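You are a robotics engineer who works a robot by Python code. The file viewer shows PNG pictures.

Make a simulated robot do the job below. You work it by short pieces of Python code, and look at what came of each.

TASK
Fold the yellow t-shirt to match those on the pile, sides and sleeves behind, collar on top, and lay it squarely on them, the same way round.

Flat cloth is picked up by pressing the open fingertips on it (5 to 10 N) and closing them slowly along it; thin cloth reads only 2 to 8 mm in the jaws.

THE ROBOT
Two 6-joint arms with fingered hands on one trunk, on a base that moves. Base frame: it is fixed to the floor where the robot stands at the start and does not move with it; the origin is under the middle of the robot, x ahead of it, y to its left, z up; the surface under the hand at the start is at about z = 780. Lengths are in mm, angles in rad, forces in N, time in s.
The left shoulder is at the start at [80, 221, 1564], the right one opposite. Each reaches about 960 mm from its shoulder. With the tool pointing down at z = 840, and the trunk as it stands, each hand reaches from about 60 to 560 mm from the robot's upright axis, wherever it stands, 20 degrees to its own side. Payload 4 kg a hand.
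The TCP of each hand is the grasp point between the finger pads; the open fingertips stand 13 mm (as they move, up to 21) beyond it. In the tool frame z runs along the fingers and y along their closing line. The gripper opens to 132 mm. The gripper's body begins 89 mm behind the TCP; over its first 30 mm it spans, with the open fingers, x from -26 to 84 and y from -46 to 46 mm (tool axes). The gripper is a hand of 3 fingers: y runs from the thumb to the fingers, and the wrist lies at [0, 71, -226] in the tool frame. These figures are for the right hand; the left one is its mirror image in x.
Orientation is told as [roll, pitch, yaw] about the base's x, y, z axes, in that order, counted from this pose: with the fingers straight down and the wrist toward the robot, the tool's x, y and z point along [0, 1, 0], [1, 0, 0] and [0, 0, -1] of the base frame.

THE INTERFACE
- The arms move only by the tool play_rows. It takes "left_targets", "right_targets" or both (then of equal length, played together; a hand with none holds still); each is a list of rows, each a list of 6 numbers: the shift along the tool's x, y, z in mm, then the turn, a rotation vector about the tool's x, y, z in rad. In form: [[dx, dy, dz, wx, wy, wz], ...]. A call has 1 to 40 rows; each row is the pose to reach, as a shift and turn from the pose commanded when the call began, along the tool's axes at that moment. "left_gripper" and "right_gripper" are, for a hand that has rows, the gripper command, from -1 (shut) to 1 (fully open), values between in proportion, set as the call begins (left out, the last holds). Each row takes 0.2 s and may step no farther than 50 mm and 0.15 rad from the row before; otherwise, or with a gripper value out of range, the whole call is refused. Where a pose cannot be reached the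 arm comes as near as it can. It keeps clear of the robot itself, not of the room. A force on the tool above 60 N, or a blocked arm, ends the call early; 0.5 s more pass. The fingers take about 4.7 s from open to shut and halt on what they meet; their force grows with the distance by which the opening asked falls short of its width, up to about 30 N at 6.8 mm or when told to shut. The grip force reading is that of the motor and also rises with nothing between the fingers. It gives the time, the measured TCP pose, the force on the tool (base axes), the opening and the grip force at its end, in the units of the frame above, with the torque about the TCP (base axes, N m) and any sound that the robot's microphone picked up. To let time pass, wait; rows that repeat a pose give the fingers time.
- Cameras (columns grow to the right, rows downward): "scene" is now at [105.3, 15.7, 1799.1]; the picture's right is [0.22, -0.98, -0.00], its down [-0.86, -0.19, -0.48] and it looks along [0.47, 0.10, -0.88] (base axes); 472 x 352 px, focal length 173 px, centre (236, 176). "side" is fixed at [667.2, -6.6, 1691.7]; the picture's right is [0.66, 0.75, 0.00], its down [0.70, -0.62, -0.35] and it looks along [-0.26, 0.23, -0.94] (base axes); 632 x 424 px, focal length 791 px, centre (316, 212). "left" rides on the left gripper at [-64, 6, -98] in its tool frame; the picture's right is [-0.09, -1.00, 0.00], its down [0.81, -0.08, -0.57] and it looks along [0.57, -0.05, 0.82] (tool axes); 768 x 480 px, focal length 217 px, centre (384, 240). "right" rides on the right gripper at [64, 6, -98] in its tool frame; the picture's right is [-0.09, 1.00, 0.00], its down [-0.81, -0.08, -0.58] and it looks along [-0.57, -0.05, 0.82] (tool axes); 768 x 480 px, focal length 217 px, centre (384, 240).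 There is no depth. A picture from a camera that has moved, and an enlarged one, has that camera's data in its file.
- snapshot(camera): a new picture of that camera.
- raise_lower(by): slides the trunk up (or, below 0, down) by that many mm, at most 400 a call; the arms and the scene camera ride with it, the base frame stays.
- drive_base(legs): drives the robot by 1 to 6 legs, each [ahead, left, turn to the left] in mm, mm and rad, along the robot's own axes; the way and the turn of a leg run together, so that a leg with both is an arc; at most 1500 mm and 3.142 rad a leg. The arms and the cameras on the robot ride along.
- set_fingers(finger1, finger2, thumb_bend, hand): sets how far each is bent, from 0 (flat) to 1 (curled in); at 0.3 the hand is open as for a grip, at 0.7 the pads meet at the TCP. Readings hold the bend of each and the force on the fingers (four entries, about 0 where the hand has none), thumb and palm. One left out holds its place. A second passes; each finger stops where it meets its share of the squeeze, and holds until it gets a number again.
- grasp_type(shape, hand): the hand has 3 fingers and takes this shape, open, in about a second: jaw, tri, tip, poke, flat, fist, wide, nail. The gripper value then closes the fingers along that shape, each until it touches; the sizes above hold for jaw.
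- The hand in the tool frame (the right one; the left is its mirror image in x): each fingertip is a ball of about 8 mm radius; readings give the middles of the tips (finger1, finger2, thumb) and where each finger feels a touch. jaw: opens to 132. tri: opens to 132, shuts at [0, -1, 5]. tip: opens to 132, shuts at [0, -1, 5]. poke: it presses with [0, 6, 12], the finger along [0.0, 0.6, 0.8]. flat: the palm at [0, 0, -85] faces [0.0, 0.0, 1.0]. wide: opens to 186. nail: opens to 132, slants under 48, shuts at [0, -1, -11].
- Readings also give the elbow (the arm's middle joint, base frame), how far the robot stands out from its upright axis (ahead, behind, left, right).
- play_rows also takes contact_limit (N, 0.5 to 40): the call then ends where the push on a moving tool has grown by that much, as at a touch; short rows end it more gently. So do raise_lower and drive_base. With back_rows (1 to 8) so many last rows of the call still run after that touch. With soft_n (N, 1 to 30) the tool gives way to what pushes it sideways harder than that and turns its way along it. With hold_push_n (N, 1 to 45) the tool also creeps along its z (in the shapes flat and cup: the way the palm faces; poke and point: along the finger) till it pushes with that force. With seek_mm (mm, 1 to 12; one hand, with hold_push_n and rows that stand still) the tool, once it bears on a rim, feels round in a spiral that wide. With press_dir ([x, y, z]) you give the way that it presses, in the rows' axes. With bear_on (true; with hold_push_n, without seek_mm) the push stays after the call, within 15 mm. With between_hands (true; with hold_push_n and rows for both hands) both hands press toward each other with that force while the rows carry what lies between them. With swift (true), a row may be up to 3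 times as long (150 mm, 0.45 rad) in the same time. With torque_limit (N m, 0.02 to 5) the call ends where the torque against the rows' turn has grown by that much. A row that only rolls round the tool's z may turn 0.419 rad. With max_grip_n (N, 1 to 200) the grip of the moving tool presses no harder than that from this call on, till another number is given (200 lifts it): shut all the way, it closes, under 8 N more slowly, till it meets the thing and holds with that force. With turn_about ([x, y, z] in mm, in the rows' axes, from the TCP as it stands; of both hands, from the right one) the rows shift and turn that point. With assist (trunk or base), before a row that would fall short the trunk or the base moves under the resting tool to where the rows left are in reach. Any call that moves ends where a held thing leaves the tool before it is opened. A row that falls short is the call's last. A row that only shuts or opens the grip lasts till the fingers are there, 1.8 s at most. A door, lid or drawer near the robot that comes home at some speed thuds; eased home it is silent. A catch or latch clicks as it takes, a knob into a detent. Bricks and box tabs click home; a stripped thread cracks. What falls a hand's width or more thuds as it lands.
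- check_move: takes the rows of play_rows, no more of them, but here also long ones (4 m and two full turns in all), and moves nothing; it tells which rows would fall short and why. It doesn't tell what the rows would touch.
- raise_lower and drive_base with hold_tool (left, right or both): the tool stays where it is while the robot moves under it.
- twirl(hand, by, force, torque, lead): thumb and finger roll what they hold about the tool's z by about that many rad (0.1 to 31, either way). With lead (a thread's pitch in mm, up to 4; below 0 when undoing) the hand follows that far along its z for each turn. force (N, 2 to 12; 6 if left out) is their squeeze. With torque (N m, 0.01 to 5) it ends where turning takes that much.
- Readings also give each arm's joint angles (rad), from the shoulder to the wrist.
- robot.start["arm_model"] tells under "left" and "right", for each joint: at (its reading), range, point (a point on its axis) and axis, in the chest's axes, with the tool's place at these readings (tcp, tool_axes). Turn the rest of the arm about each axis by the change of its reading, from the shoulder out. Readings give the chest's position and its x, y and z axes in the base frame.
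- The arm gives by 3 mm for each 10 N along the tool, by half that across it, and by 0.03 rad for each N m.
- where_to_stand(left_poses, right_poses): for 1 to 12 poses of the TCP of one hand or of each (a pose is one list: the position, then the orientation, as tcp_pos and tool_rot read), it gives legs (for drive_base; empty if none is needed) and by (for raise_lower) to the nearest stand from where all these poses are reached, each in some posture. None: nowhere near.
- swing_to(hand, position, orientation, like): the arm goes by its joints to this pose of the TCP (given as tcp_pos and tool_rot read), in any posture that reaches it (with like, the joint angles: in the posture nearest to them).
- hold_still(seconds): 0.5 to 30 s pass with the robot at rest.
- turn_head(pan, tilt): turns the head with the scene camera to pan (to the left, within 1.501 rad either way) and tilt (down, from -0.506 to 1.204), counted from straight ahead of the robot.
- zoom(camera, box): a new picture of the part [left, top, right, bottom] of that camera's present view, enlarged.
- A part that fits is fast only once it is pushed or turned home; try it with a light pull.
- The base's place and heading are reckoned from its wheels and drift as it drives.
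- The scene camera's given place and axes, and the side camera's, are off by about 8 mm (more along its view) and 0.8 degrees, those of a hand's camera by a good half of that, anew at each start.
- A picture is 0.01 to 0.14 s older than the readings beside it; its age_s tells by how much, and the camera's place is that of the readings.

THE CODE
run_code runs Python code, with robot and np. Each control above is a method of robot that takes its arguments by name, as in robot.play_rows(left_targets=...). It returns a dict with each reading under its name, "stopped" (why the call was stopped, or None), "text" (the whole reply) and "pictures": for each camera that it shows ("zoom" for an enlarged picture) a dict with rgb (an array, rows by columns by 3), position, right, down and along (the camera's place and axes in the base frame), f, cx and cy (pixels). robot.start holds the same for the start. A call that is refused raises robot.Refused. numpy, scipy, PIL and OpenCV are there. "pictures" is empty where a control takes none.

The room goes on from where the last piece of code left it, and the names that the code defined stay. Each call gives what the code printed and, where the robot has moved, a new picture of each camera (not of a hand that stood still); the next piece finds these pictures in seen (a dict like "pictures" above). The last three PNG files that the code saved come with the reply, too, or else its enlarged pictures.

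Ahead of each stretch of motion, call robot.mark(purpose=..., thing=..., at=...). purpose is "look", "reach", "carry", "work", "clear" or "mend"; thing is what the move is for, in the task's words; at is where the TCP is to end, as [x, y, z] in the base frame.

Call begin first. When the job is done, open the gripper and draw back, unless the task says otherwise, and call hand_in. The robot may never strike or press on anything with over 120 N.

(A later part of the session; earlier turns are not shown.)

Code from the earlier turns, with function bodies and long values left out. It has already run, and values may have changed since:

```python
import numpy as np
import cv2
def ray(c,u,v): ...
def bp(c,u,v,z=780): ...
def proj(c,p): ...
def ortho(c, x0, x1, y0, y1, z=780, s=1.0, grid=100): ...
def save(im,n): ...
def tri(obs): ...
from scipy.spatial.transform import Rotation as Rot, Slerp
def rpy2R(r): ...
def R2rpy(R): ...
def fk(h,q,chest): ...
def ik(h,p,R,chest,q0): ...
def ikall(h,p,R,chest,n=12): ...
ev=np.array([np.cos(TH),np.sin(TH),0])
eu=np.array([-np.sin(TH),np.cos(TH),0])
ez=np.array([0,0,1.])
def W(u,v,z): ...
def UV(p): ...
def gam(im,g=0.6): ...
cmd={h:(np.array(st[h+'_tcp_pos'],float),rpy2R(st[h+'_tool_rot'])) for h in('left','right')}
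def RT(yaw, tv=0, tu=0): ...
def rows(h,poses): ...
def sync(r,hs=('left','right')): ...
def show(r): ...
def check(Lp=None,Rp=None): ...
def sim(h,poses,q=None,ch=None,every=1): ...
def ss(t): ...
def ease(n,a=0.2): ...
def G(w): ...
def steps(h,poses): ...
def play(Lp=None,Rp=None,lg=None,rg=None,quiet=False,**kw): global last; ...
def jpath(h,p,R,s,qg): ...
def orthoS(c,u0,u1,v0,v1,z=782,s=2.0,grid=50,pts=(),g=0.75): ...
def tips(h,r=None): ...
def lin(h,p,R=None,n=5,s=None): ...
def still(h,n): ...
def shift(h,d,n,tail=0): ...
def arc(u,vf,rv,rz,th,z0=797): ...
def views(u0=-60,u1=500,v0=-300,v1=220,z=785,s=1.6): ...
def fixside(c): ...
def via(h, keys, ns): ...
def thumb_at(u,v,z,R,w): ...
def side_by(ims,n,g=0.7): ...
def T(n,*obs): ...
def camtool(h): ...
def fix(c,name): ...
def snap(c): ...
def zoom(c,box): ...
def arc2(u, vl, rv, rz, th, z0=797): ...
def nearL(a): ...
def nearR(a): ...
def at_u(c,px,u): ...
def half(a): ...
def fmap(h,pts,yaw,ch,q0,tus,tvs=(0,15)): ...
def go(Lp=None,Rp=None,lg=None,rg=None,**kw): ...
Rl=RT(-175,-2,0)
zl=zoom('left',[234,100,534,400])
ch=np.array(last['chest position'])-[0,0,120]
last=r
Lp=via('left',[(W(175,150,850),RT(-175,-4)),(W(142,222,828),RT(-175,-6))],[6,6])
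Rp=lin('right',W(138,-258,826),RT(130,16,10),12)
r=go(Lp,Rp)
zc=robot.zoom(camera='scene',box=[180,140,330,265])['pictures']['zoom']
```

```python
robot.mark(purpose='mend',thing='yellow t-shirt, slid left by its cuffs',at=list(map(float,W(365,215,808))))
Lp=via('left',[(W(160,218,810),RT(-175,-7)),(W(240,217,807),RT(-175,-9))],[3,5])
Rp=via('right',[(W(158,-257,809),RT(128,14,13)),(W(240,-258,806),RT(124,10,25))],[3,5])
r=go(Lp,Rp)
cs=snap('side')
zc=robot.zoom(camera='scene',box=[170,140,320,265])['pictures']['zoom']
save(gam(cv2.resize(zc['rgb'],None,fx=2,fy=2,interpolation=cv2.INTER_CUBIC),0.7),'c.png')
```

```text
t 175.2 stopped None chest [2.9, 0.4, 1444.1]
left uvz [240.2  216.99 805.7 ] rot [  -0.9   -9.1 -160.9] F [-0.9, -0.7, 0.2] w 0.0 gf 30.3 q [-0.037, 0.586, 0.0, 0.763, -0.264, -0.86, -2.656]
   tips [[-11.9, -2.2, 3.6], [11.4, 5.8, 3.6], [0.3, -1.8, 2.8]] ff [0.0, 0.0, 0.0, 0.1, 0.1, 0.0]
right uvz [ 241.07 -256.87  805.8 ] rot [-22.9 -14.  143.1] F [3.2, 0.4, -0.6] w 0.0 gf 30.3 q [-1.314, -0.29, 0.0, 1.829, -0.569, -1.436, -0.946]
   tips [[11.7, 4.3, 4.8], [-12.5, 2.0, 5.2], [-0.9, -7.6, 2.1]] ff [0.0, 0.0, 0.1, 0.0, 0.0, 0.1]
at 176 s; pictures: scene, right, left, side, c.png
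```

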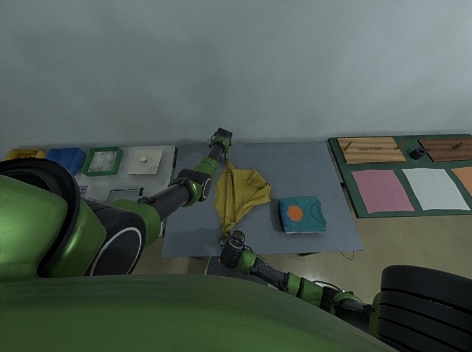

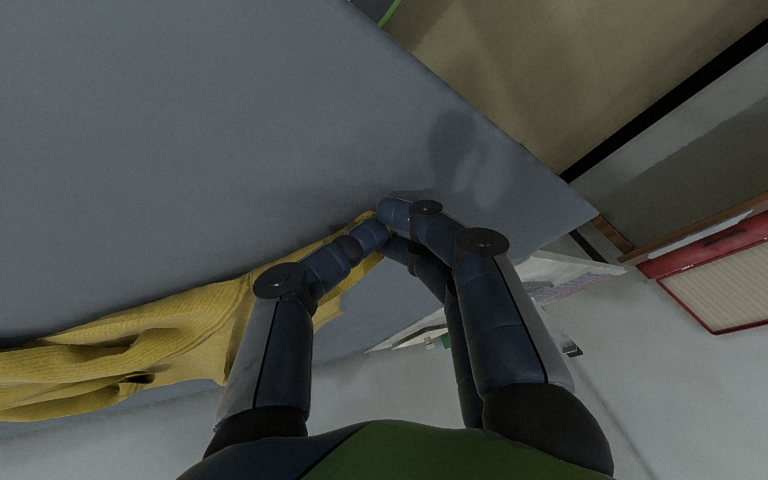

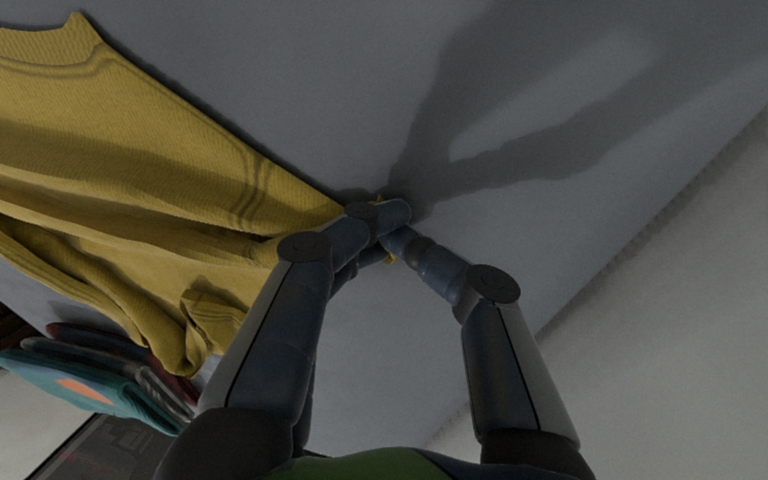

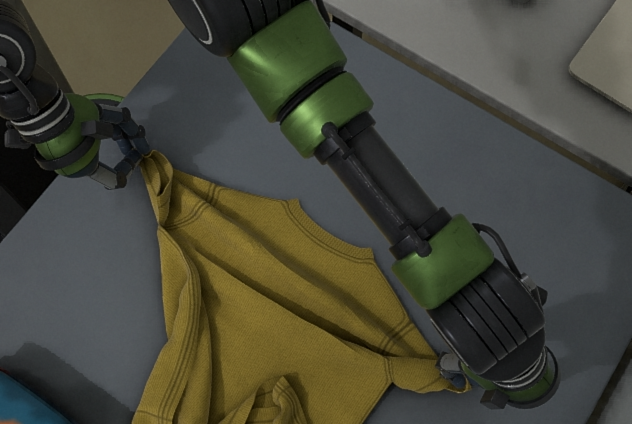

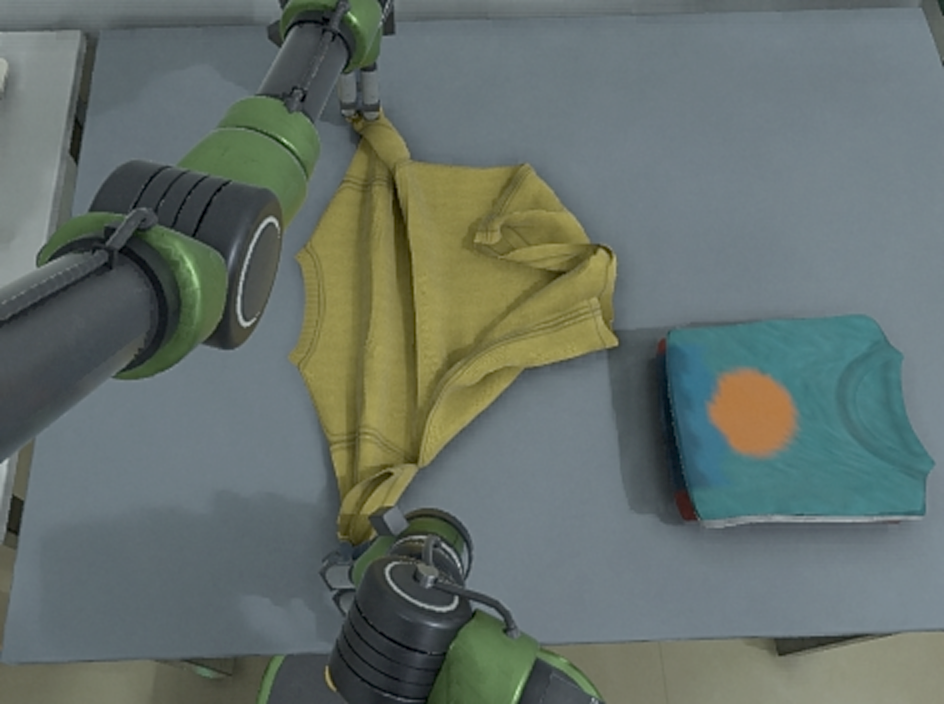

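```python
for tu in (22,28,34):
    Lp=lin('left',W(362,210,808),RT(-135,-8,-4),10)
    Rp=lin('right',W(362,-255,808),RT(100,8,tu),10)
    tx=robot.check_move(left_targets=rows('left',Lp),right_targets=rows('right',Rp))['text'];print(tu,tx[:250])
    if 'every row' in tx: break
r=go(Lp,Rp)
cs=snap('side')
zc=robot.zoom(camera='scene',box=[150,140,300,265])['pictures']['zoom']
save(gam(cv2.resize(zc['rgb'],None,fx=2,fy=2,interpolation=cv2.INTER_CUBIC),0.7),'c.png')
```

```text
22 every row is in reach
left fingertips at the last pose, as now bent (base frame): [[631.0, 339.0, 803.0], [648.0, 320.0, 804.0], [642.0, 333.0, 803.0]]
right fingertips at the last pose, as now bent (base frame): [[179.0, 219.0, 802.0], [201.0, 226.0
t 178.2 stopped None chest [3.0, 1.7, 1444.1]
left uvz [363.01 210.62 806.4 ] rot [  -2.7   -8.7 -120.5] F [-2.2, -1.3, 0.1] w 0.0 gf 30.2 q [0.134, 0.541, 0.0, 0.841, -0.504, -1.105, -2.091]
   tips [[-11.9, -3.1, 4.1], [11.4, 5.8, 3.6], [-0.1, -2.2, 2.2]] ff [0.0, 0.1, 0.0, 0.0, 0.0, 0.1]
right uvz [ 363.06 -253.86  807.8 ] rot [-12.2 -19.7 117.6] F [3.5, 0.3, -0.3] w 0.0 gf 29.8 q [-1.401, 0.094, 0.0, 1.487, -0.358, -1.763, -0.579]
   tips [[11.7, 4.3, 4.8], [-12.5, 2.0, 5.2], [-0.9, -7.6, 2.1]] ff [0.0, 0.0, 0.0, 0.1, 0.0, 0.1]
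at 179 s; pictures: scene, right, left, side, c.png
```

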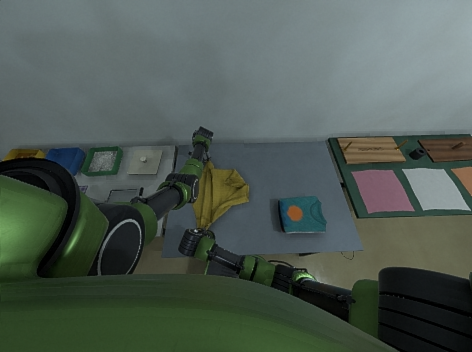

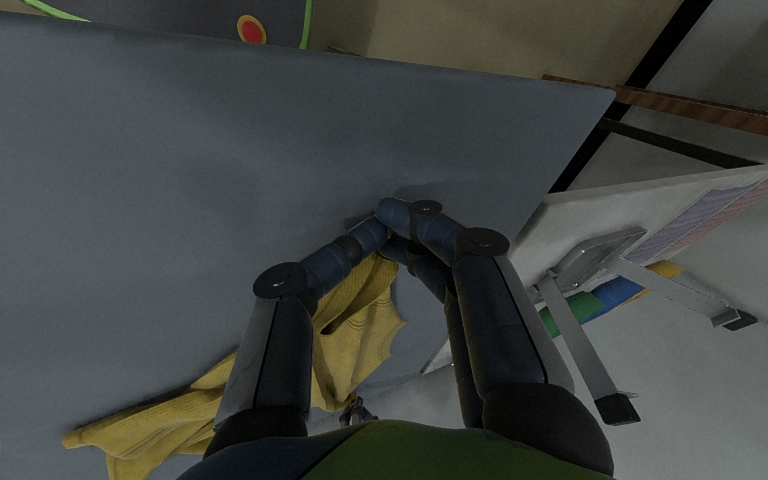

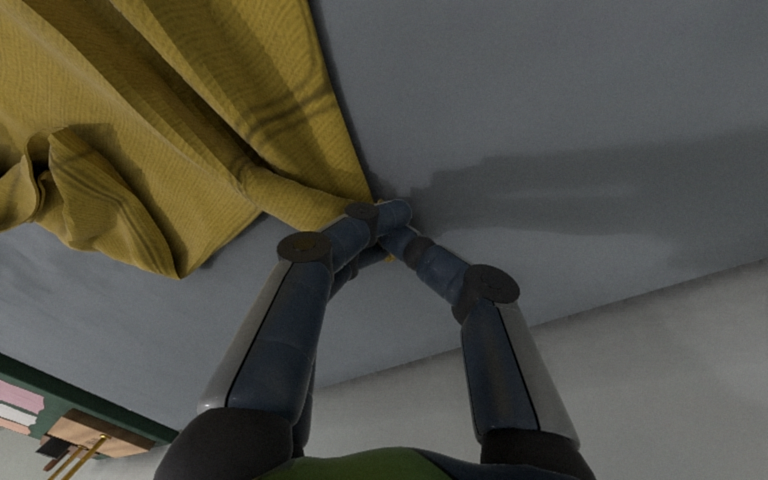

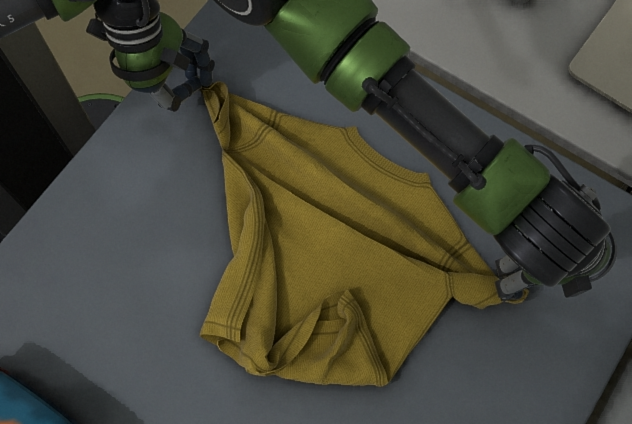

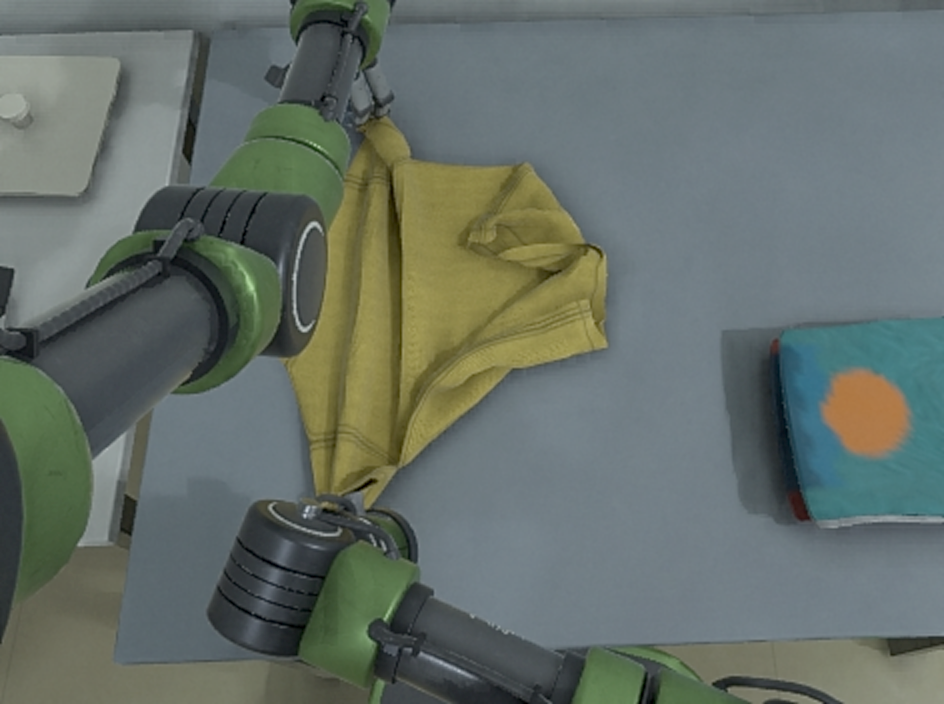

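```python
zs=zoom('side',[170,60,560,410])
save(orthoS(zs,40,480,-290,260,z=792,s=1.9),'a.png')
z1=zoom('side',[180,240,420,410]);save(orthoS(z1,60,260,-110,160,z=803,s=3.6,grid=20),'b.png')
z2=zoom('side',[175,65,295,185]);z3=zoom('side',[425,215,545,335])
side_by([z2['rgb'],z3['rgb']],'c.png')
```

```text
at 179 s; pictures: a.png, b.png, c.png
```

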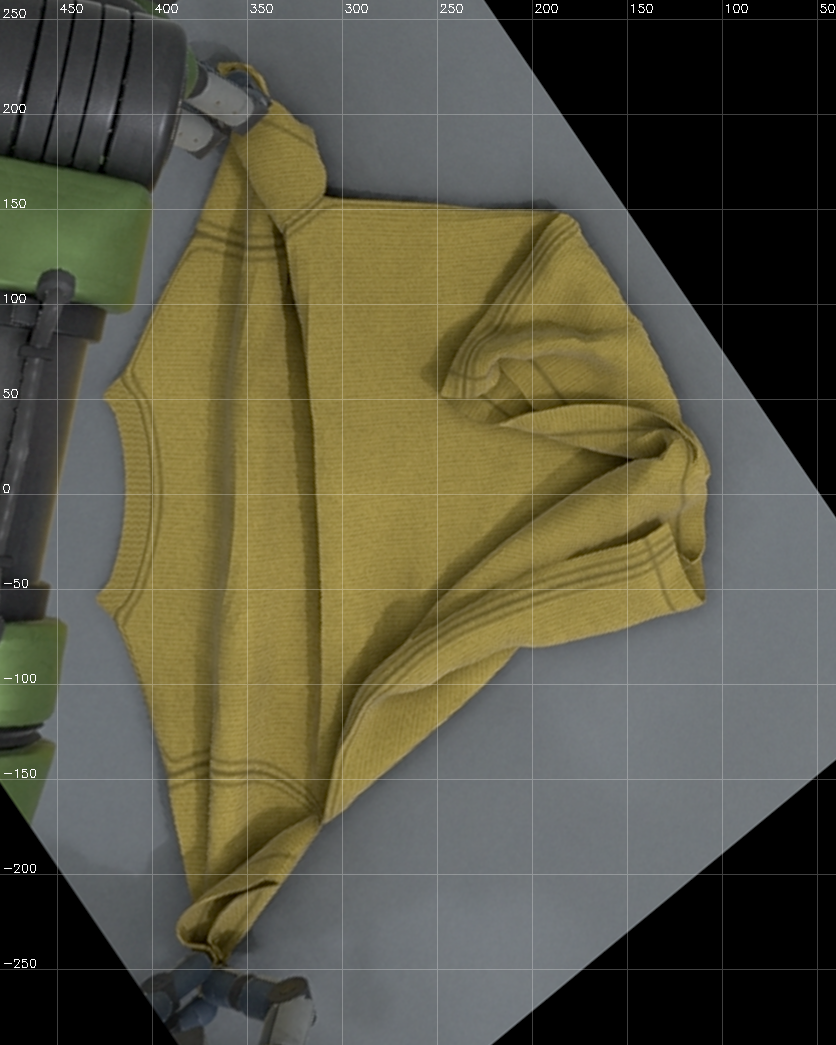

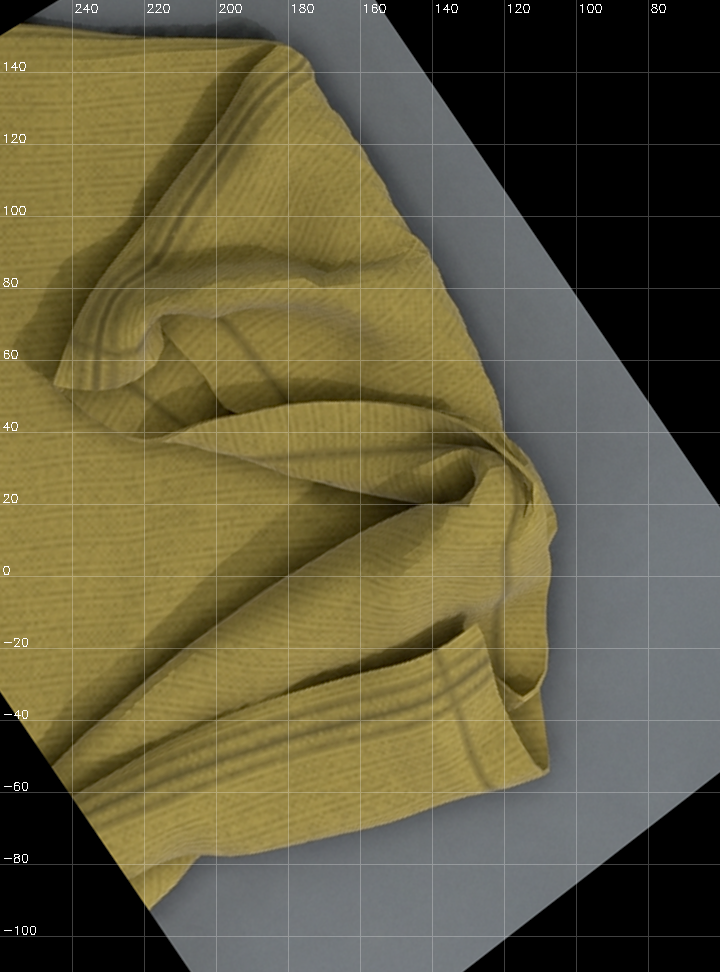

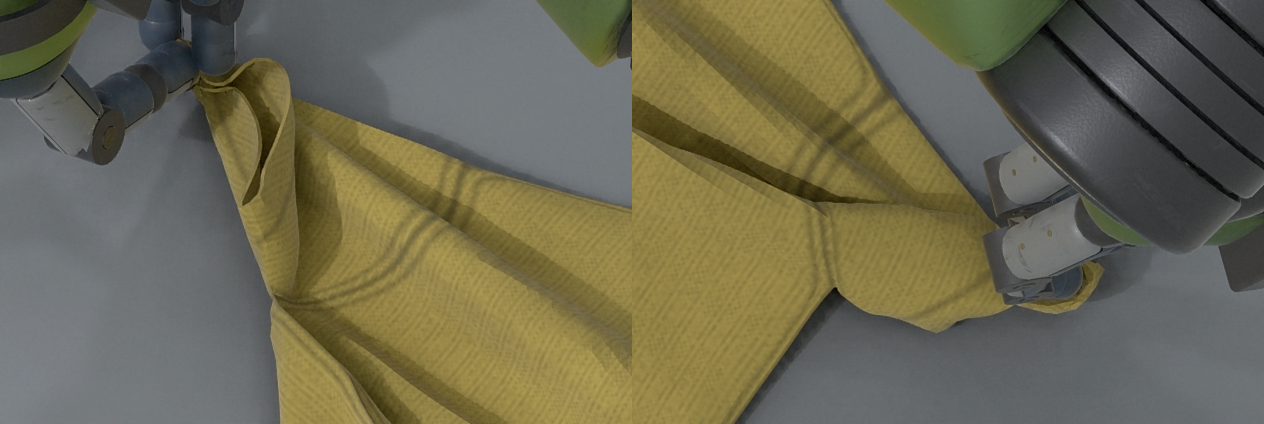

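```python
robot.mark(purpose='mend',thing='yellow t-shirt, cuffs laid down',at=list(map(float,W(345,207,803))))
Lp=lin('left',W(345,206,803),RT(-140,-5,-2),3)
Rp=lin('right',W(345,-250,806),RT(102,6,20),3)
r=go(Lp,Rp,quiet=True)
robot.mark(purpose='clear',thing='yellow t-shirt, cuffs',at=list(map(float,W(345,215,850))))
r=play(still('left',4),still('right',4),G(24),G(24),quiet=True);print(r['stopped'])
Lp=lin('left',W(345,218,852),RT(-145,-5,-2),4)
Rp=lin('right',W(335,-262,858),RT(104,6,22),4)
r=go(Lp,Rp)
zs=zoom('side',[170,60,560,410])
save(orthoS(zs,40,480,-290,260,z=790,s=1.9),'a.png')
```

```text
None
t 183.1 stopped None chest [2.9, 1.3, 1444.1]
left uvz [344.75 218.79 850.  ] rot [  -1.2   -5.5 -130.7] F [0.0, -0.8, 0.5] w 24.3 gf 0.1 q [0.101, 0.475, 0.0, 1.077, -0.459, -1.14, -2.283]
   tips [[-12.7, 19.7, 4.9], [12.3, 20.0, 5.0], [-0.4, -22.2, 3.5]] ff [0.1, 0.1, 0.0, 0.1, 0.0, 0.0]
right uvz [ 334.85 -261.41  858.1 ] rot [-11.9 -19.5 121. ] F [1.4, 0.1, -0.8] w 25.5 gf 0.0 q [-1.384, 0.012, 0.0, 1.728, -0.386, -1.888, -0.717]
   tips [[12.7, 20.3, 5.1], [-12.8, 19.5, 5.2], [-0.6, -20.7, 3.7]] ff [0.0, 0.0, 0.0, 0.1, 0.0, 0.1]
at 183 s; pictures: scene, right, left, side, a.png
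```

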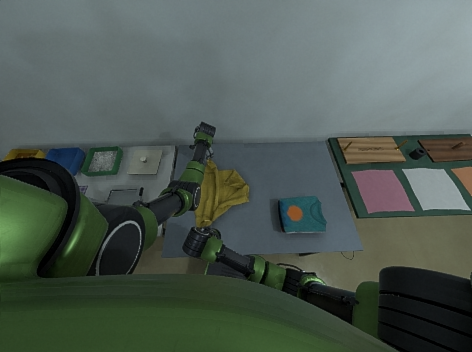

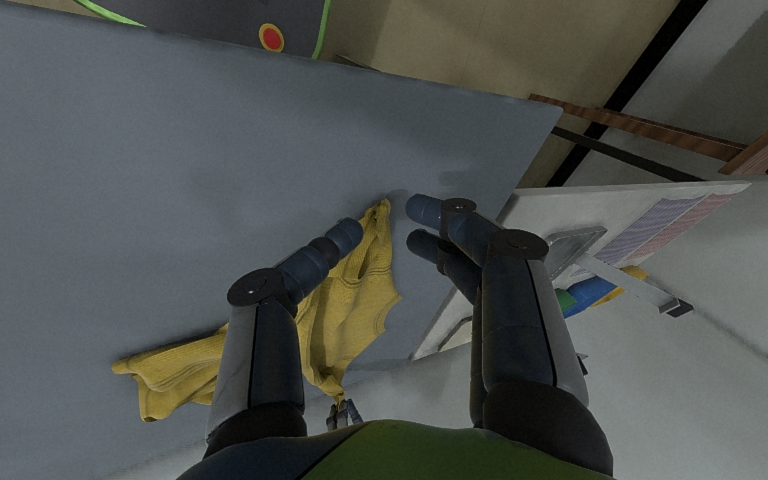

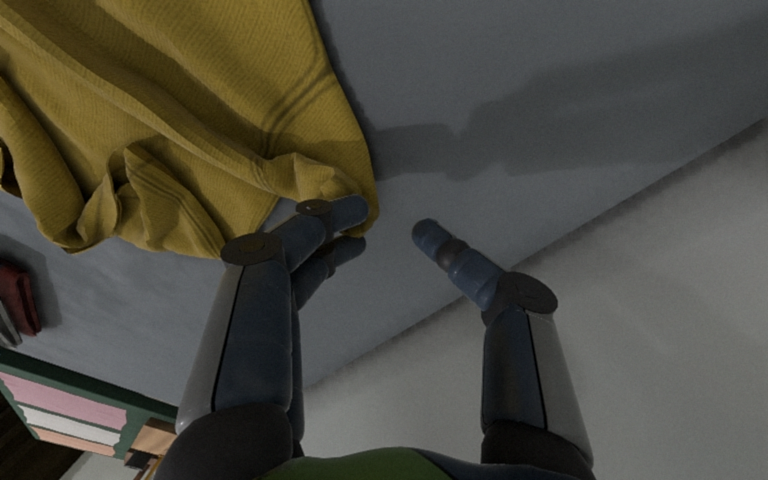

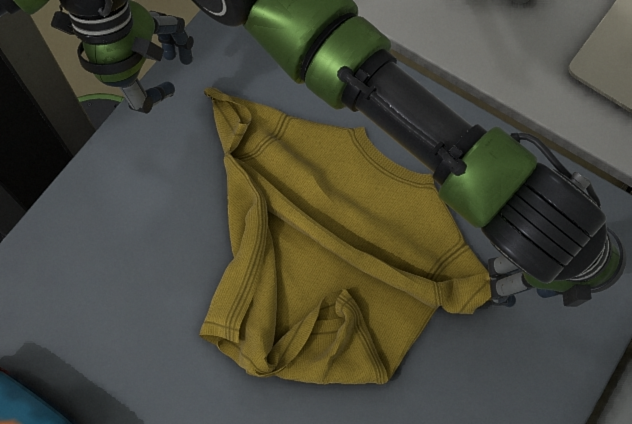

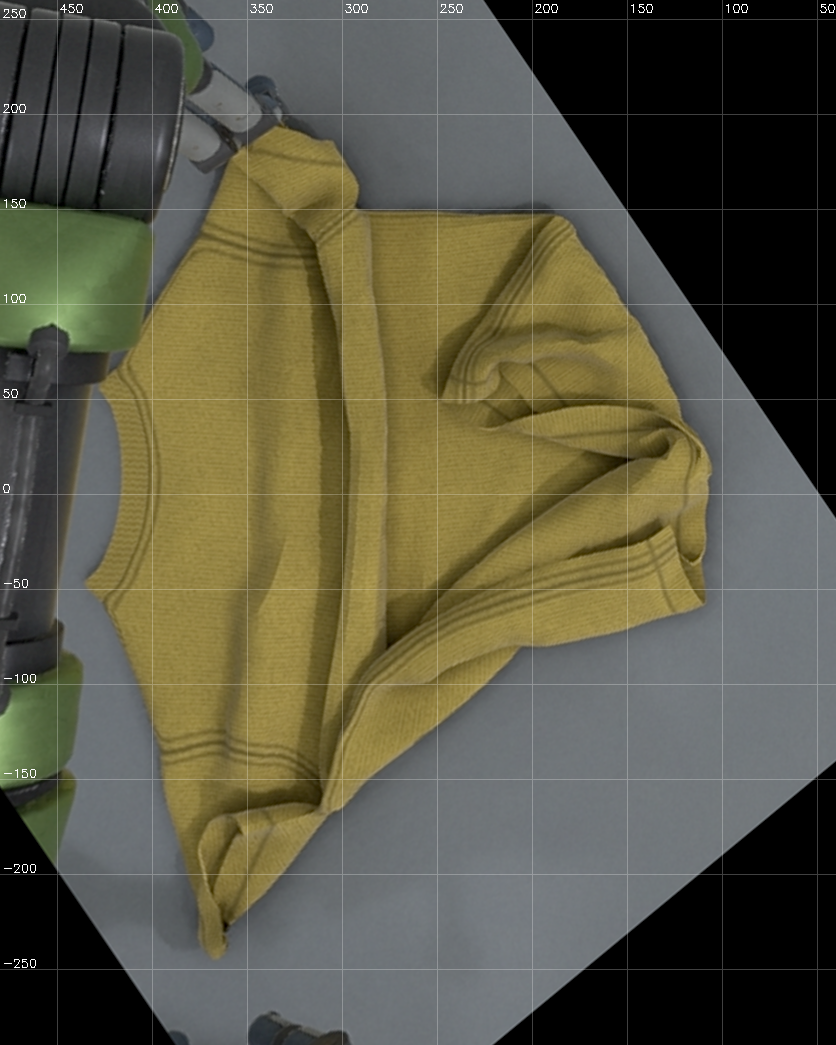

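```python
zr=zoom('right',[310,370,380,440]);zl=zoom('left',[280,150,440,290]);zs=zoom('side',[440,240,550,330])
save(gam(zr['rgb'],0.6),'a.png');save(gam(zl['rgb'],0.6),'b.png');save(gam(zs['rgb'],0.7),'c.png')
```

```text
at 183 s; pictures: a.png, b.png, c.png
```

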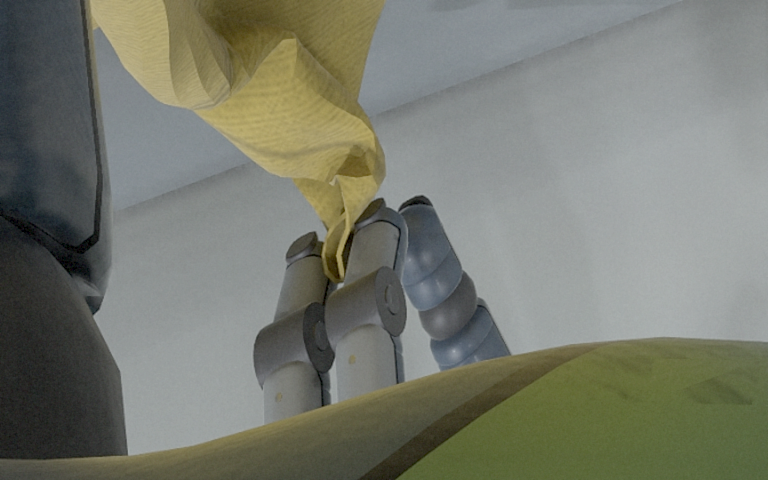

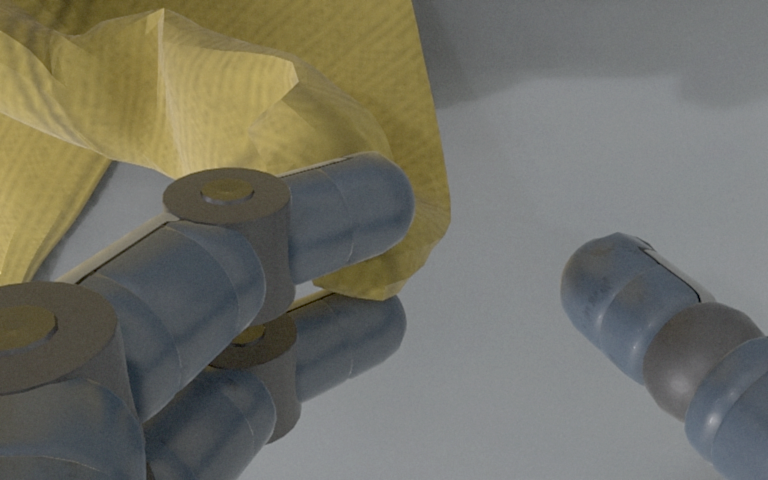

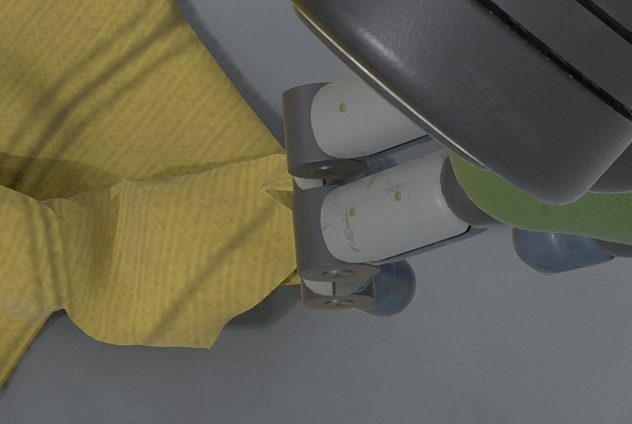

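```python
robot.mark(purpose='mend',thing='yellow t-shirt, far cuff freed from the fingers',at=list(map(float,W(330,262,815))))
r=go(lin('left',W(330,262,816),RT(-150,-2,-2),5),None,quiet=True);print(r and r['stopped'])
r=robot.set_fingers(finger1=0.48,hand='left');last=r;show(r)
zr=zoom('right',[310,365,380,435]);zl=zoom('left',[230,130,450,310]);zs=zoom('side',[440,240,580,360])
save(gam(zr['rgb'],0.6),'a.png');save(gam(zl['rgb'],0.6),'b.png');save(gam(zs['rgb'],0.7),'c.png')
```

```text
None
t 185.8 stopped None chest [3.1, 1.3, 1444.1]
left uvz [329.88 262.48 814.2 ] rot [   0.6   -2.9 -135.8] F [-0.3, -0.3, 0.6] w 51.7 gf 0.0 q [0.091, 0.635, 0.0, 0.689, -0.518, -0.857, -2.204]
   tips [[-11.8, 44.3, 4.5], [12.3, 20.0, 5.0], [-0.4, -22.2, 3.5]] ff [0.0, 0.1, 0.0, 0.0, 0.0, 0.0]
right uvz [ 335.04 -261.36  858.3 ] rot [-11.9 -19.5 121. ] F [1.1, 0.1, -0.8] w 25.5 gf 0.1 q [-1.384, 0.012, 0.0, 1.73, -0.386, -1.89, -0.717]
   tips [[12.7, 20.3, 5.1], [-12.8, 19.5, 5.2], [-0.6, -20.7, 3.7]] ff [0.0, 0.0, 0.1, 0.0, 0.1, 0.0]
at 186 s; pictures: scene, left, side, a.png, b.png, c.png
```

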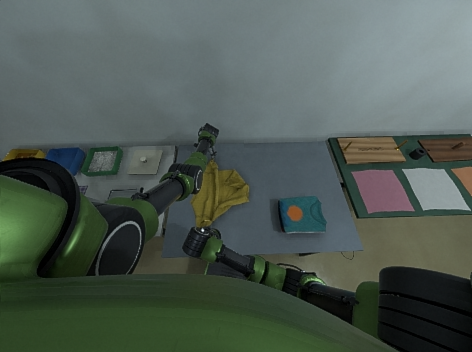

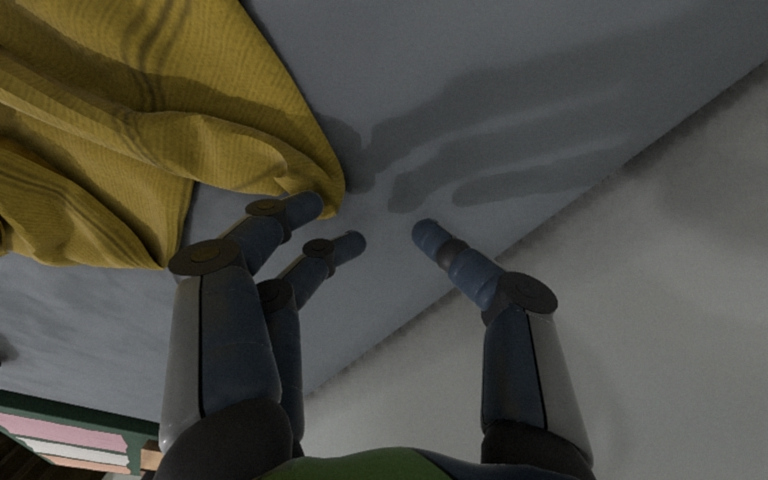

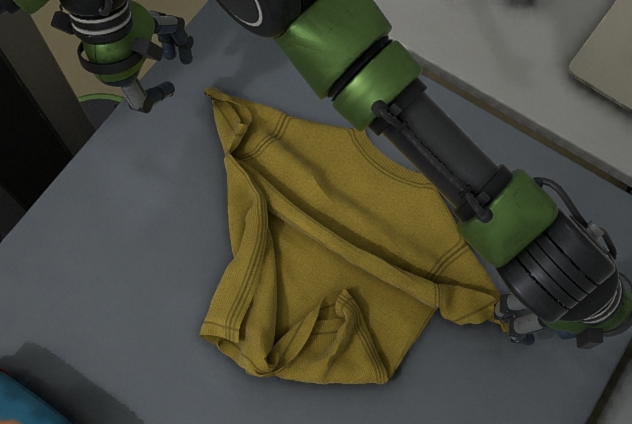

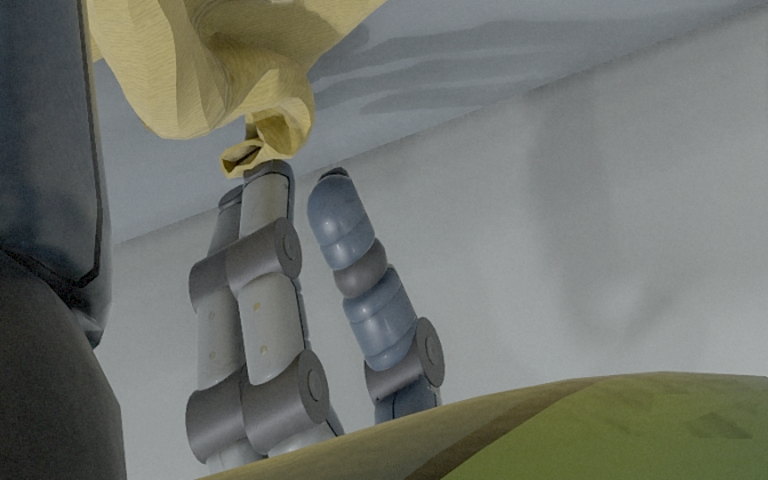

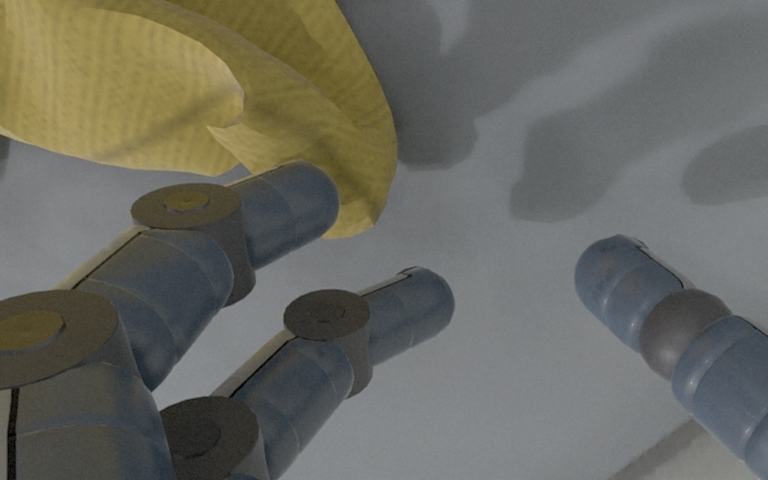

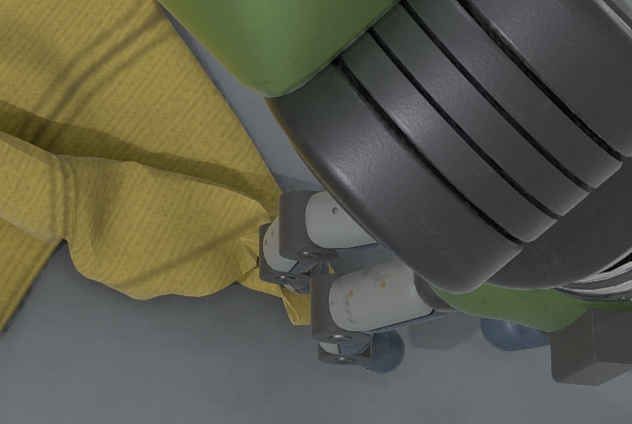

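```python
zr=zoom('right',[90,310,290,450]);zl=zoom('left',[0,60,240,300]);zs=zoom('side',[180,240,420,410])
save(gam(zr['rgb'],0.6),'a.png');save(gam(zl['rgb'],0.6),'b.png');save(gam(zs['rgb'],0.7),'c.png')
```

```text
at 186 s; pictures: a.png, b.png, c.png
```

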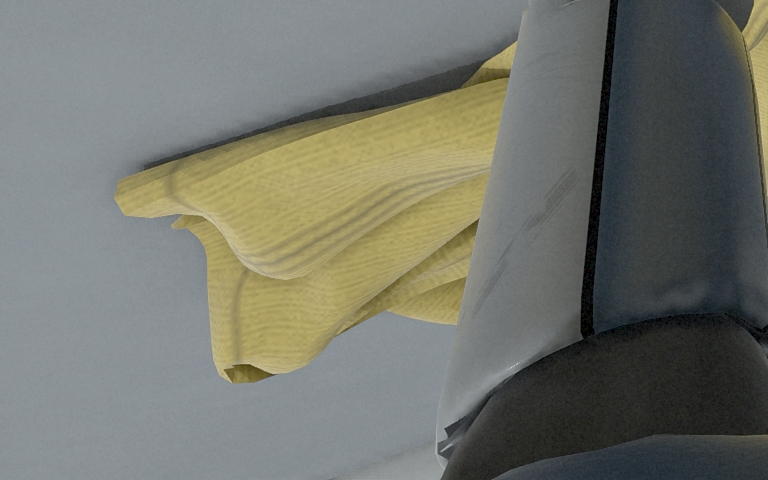

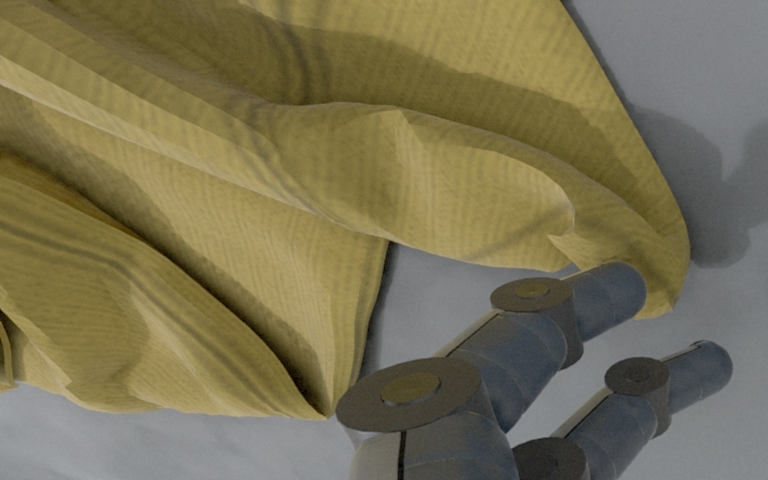

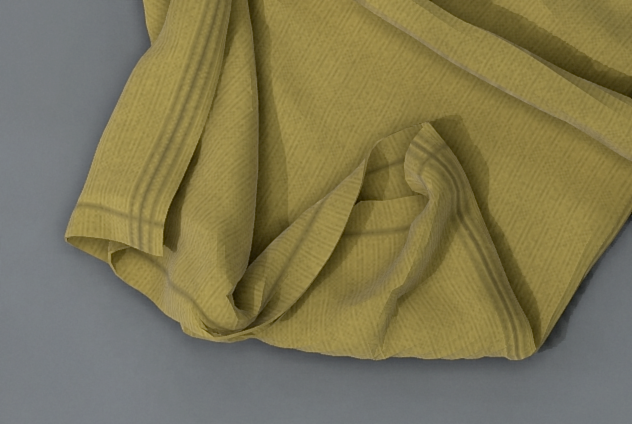

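```python
T('near corner',(zs,163,255),(zr,290,279))
T('near fold end',(zs,66,238),(zr,118,200))
T('mid hem',(zs,110,250),(zr,174,224))
T('heap top',(zs,228,300),(zr,240,372))
T('far fold pt',(zs,533,355),(zl,330,418))
for z in (790,800,810,820): print(z,UV(bp(zs,428,123,z)),UV(bp(zs,163,255,z)))
def tilt(yaw,a,b=0):
    # lean by a (deg) toward the fingers' side, by b toward tool +x
    return RT(yaw)@Rot.from_rotvec([-np.radians(a),0,0]).as_matrix()@Rot.from_rotvec([0,np.radians(b),0]).as_matrix()
for y in (-60,100): 
    R_=tilt(y,25);print(y,[R_[:,k]@eu for k in range(3)],[R_[:,k]@ev for k in range(3)],R_[2])
sim('left',[(W(330,262,816),RT(-150,-2,-2)),(W(290,120,880),tilt(-105,10)),(W(255,47,850),tilt(-60,25)),(W(240,55,806),tilt(-60,25)),(W(120,110,920),tilt(-70,15)),(W(-15,160,803),tilt(-80,10)),(W(-15,160,803),tilt(-120,0))])
sim('right',[(W(335,-261,858),RT(104,6,22)),(W(110,-40,850),tilt(90,25)),(W(125,-25,806),tilt(70,25)),(W(-15,-165,803),tilt(110,10))])
```

```text
near corner [130.28 -11.45 807.3 ] [4.5, 4.5]
near fold end [109.72 -57.4  791.3 ] [0.3, 0.3]
mid hem [115.2  -37.86 793.2 ] [1.0, 1.0]
heap top [119.51  21.72 820.9 ] [5.8, 5.8]
far fold pt [183.77 146.08 795.8 ] [0.3, 0.3]
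790 [247.32  48.71 790.  ] [128.14 -16.72 790.  ]
800 [244.89  49.91 800.  ] [127.04 -14.79 800.  ]
810 [242.45  51.12 810.  ] [125.94 -12.85 810.  ]
820 [240.01  52.32 820.  ] [124.84 -10.91 820.  ]
-60 [np.float64(0.5000000000000001), np.float64(-0.7848855672213958), np.float64(-0.3659981507706668)] [np.float64(0.8660254037844386), np.float64(0.4531538935183252), np.float64(0.21130913087034975)] [ 0.    0.42 -0.91]
100 [np.float64(-0.17364817766693016), np.float64(0.8925389352890302), np.float64(0.41619774072678345)] [np.float64(-0.9848077530122081), np.float64(-0.15737869562426252), np.float64(-0.07338689100003817)] [ 0.    0.42 -0.91]
left 0 err 0.0 [ 0.09  0.65  0.65 -0.53 -0.84 -2.19] tcp [330. 262. 816.] wrist [ 303.  209. 1045.]
left 1 err 0.0 [-0.03  0.3   1.42 -0.53 -1.71 -1.64] tcp [290. 120. 880.] wrist [ 261.  112. 1114.]
left 2 err 0.0 [-0.03  0.07  1.64 -0.19 -1.9  -0.82] tcp [255.  47. 850.] wrist [ 282.   31. 1084.]
left 3 err 0.0 [-0.06  0.11  1.46 -0.18 -1.77 -0.76] tcp [240.  55. 806.] wrist [ 267.   39. 1040.]
left 4 err 15.5 [-0.28  0.47  1.26 -0.3  -2.01 -0.8 ] tcp [120. 110. 920.] wrist [ 116.  110. 1147.]
left 5 err 54.6 [-0.44  0.9   0.21 -0.33 -1.35 -0.58] tcp [-15. 160. 803.] wrist [   6.  107. 1059.]
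left 6 err 52.3 [-0.51  0.89  0.21 -0.71 -1.19 -1.03] tcp [-15. 160. 803.] wrist [ -20.   76. 1051.]
right 0 err 0.0 [-1.37  0.01  1.72 -0.38 -1.88 -0.74] tcp [ 335. -261.  858.] wrist [ 314. -303. 1090.]
right 1 err 0.0 [-0.51  0.17  1.52 -0.26 -1.75 -1.35] tcp [110. -40. 850.] wrist [  79.  -40. 1084.]
right 2 err 0.0 [-0.54  0.2   1.34 -0.21 -1.71 -0.94] tcp [125. -25. 806.] wrist [  96.  -36. 1040.]
right 3 err 0.0 [-0.41 -0.22  1.8  -0.51 -1.49 -1.74] tcp [ -15. -165.  803.] wrist [  14. -175. 1037.]
at 186 s; pictures: none, as the robot has not moved
```

```python
Rl=tilt(-198,-25)
print(Rl[:,2]@eu,Rl[:,2]@ev)
sim('left',[(W(300,170,870),tilt(-170,-12)),(W(238,50,850),Rl),(W(231,58,809),Rl),(W(120,110,920),tilt(-195,-15)),(W(-15,165,803),tilt(-195,-10))])
robot.mark(purpose='mend',thing='yellow t-shirt, far hem corner',at=list(map(float,W(231,58,809))))
Lp=via('left',[(W(322,235,862),tilt(-156,-5)),(W(240,46,852),Rl)],[4,10])
Rp=via('right',[(W(200,-235,885),RT(115,3,12)),(W(45,-105,880),RT(130,0,0))],[6,8])
r=go(Lp,Rp,G(28),None)
if r:
    print(tips('left'))
    zl=zoom('left',[234,100,534,400]);save(gam(zl['rgb'],0.6),'a.png')
    zr=zoom('right',[234,140,534,440]);save(gam(zr['rgb'],0.6),'b.png')
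```

```text
-0.13059622501107568 0.40193385173382307
left 0 err 0.0 [-0.02  0.14  1.53 -0.46 -0.87 -2.55] tcp [300. 170. 870.] wrist [ 280.   56. 1076.]
left 1 err 0.0 [-0.14 -0.26  1.8  -0.17 -0.41 -2.96] tcp [238.  50. 850.] wrist [ 287. -102. 1025.]
left 2 err 0.0 [-0.15 -0.21  1.64 -0.26 -0.3  -2.86] tcp [231.  58. 809.] wrist [280. -94. 984.]
left 3 err 0.0 [-0.36  0.12  1.68 -0.35 -0.9  -2.71] tcp [120. 110. 920.] wrist [ 153.  -12. 1120.]
left 4 err 0.0 [-0.49  0.69  0.48 -0.81 -0.5  -2.08] tcp [-15. 165. 803.] wrist [  13.   60. 1013.]
t 189.7 stopped None chest [1.8, 0.4, 1444.1]
left uvz [239.89  46.2  851.  ] rot [  0.3  24.7 176.4] F [2.8, 0.3, -0.3] w 28.1 gf 0.0 q [-0.136, -0.276, 0.0, 1.824, -0.152, -0.422, -2.971]
   tips [[-12.5, 21.7, 4.5], [12.4, 21.6, 5.0], [0.3, -22.6, 3.4]] ff [0.0, 0.0, 0.1, 0.0, 0.0, 0.1]
right uvz [  44.21 -106.26  880.6 ] rot [  0.1   0.  144. ] F [0.1, 0.2, 0.0] w 25.5 gf 0.1 q [-0.651, -0.096, 0.0, 1.892, -0.665, -1.562, -1.937]
   tips [[12.7, 20.3, 5.1], [-12.8, 19.5, 5.2], [-0.6, -20.7, 3.7]] ff [0.0, 0.1, 0.0, 0.1, 0.0, 0.0]
[[257.21  33.05 837.79]
 [233.42  25.68 837.49]
 [232.88  67.   857.35]]
at 190 s; pictures: scene, right, left, side, a.png, b.png
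```

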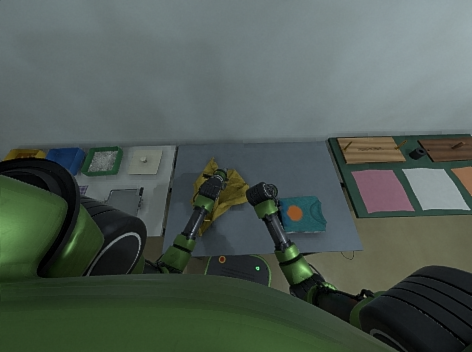

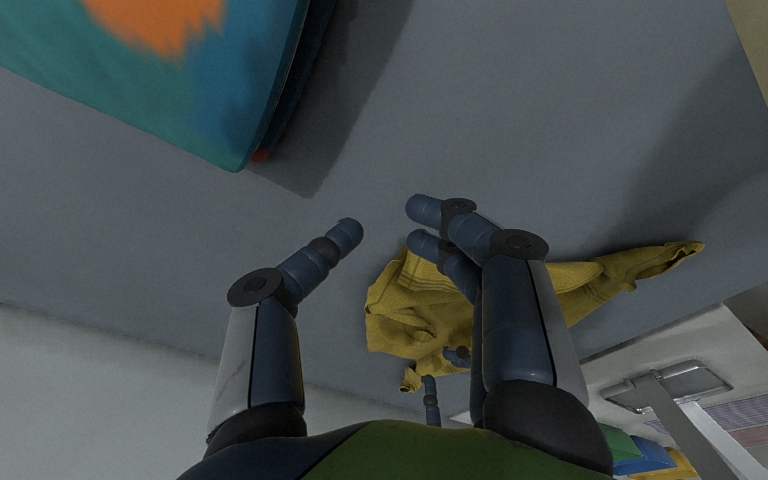

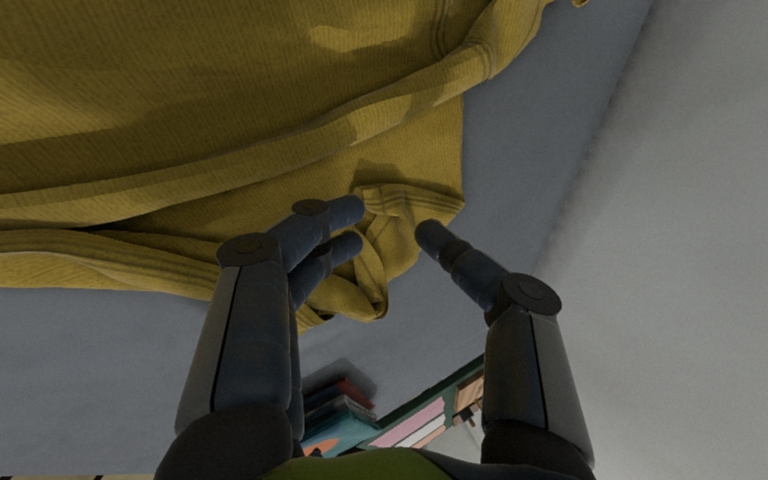

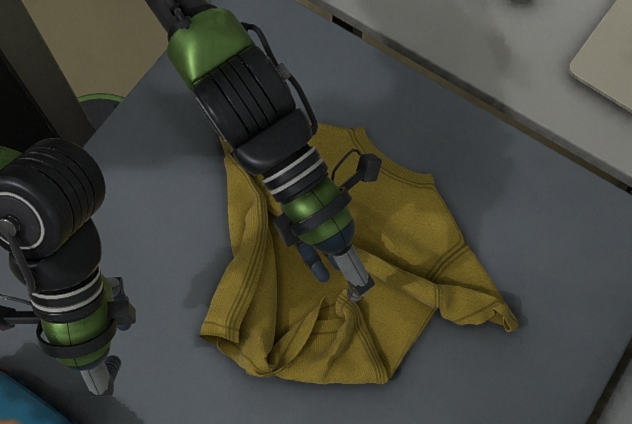

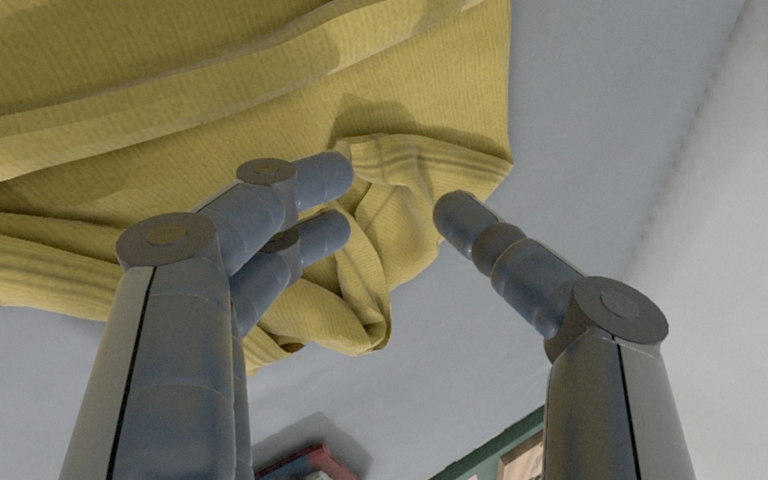

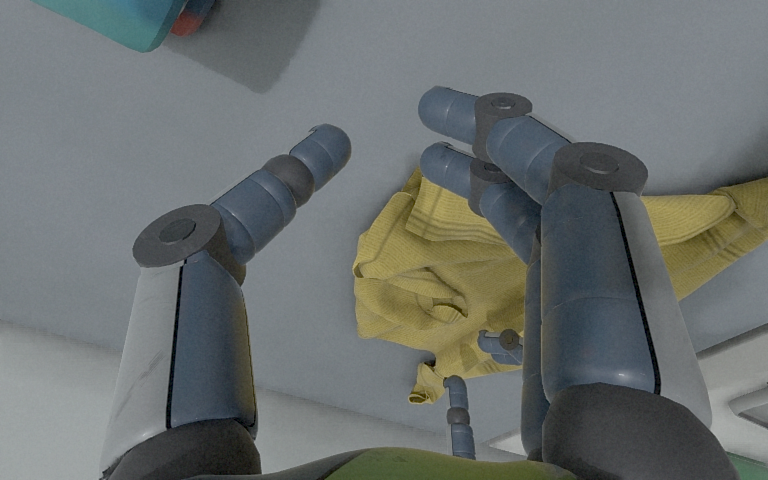

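```python
zl2=zoom('left',[335,165,435,265]);zr2=zoom('right',[355,245,485,385])
save(gam(zl2['rgb'],0.6),'a.png');save(gam(zr2['rgb'],0.6),'b.png')
T('far corner',(zs,428,123),(zl,336,141))
T('near corner',(zs,163,255),(zr,405,229))
T('seam bend',(zs,455,190),(zl,415,145))
T('lower hem',(zs,368,152),(zl,335,203))
```

```text
far corner [245.32  47.16 794.7 ] [2.3, 2.3]
near corner [126.53 -14.16 802.4 ] [0.3, 0.3]
seam bend [227.35  79.44 798.7 ] [2.6, 2.6]
lower hem [217.71  34.39 801.1 ] [0.5, 0.5]
at 190 s; pictures: a.png, b.png
```

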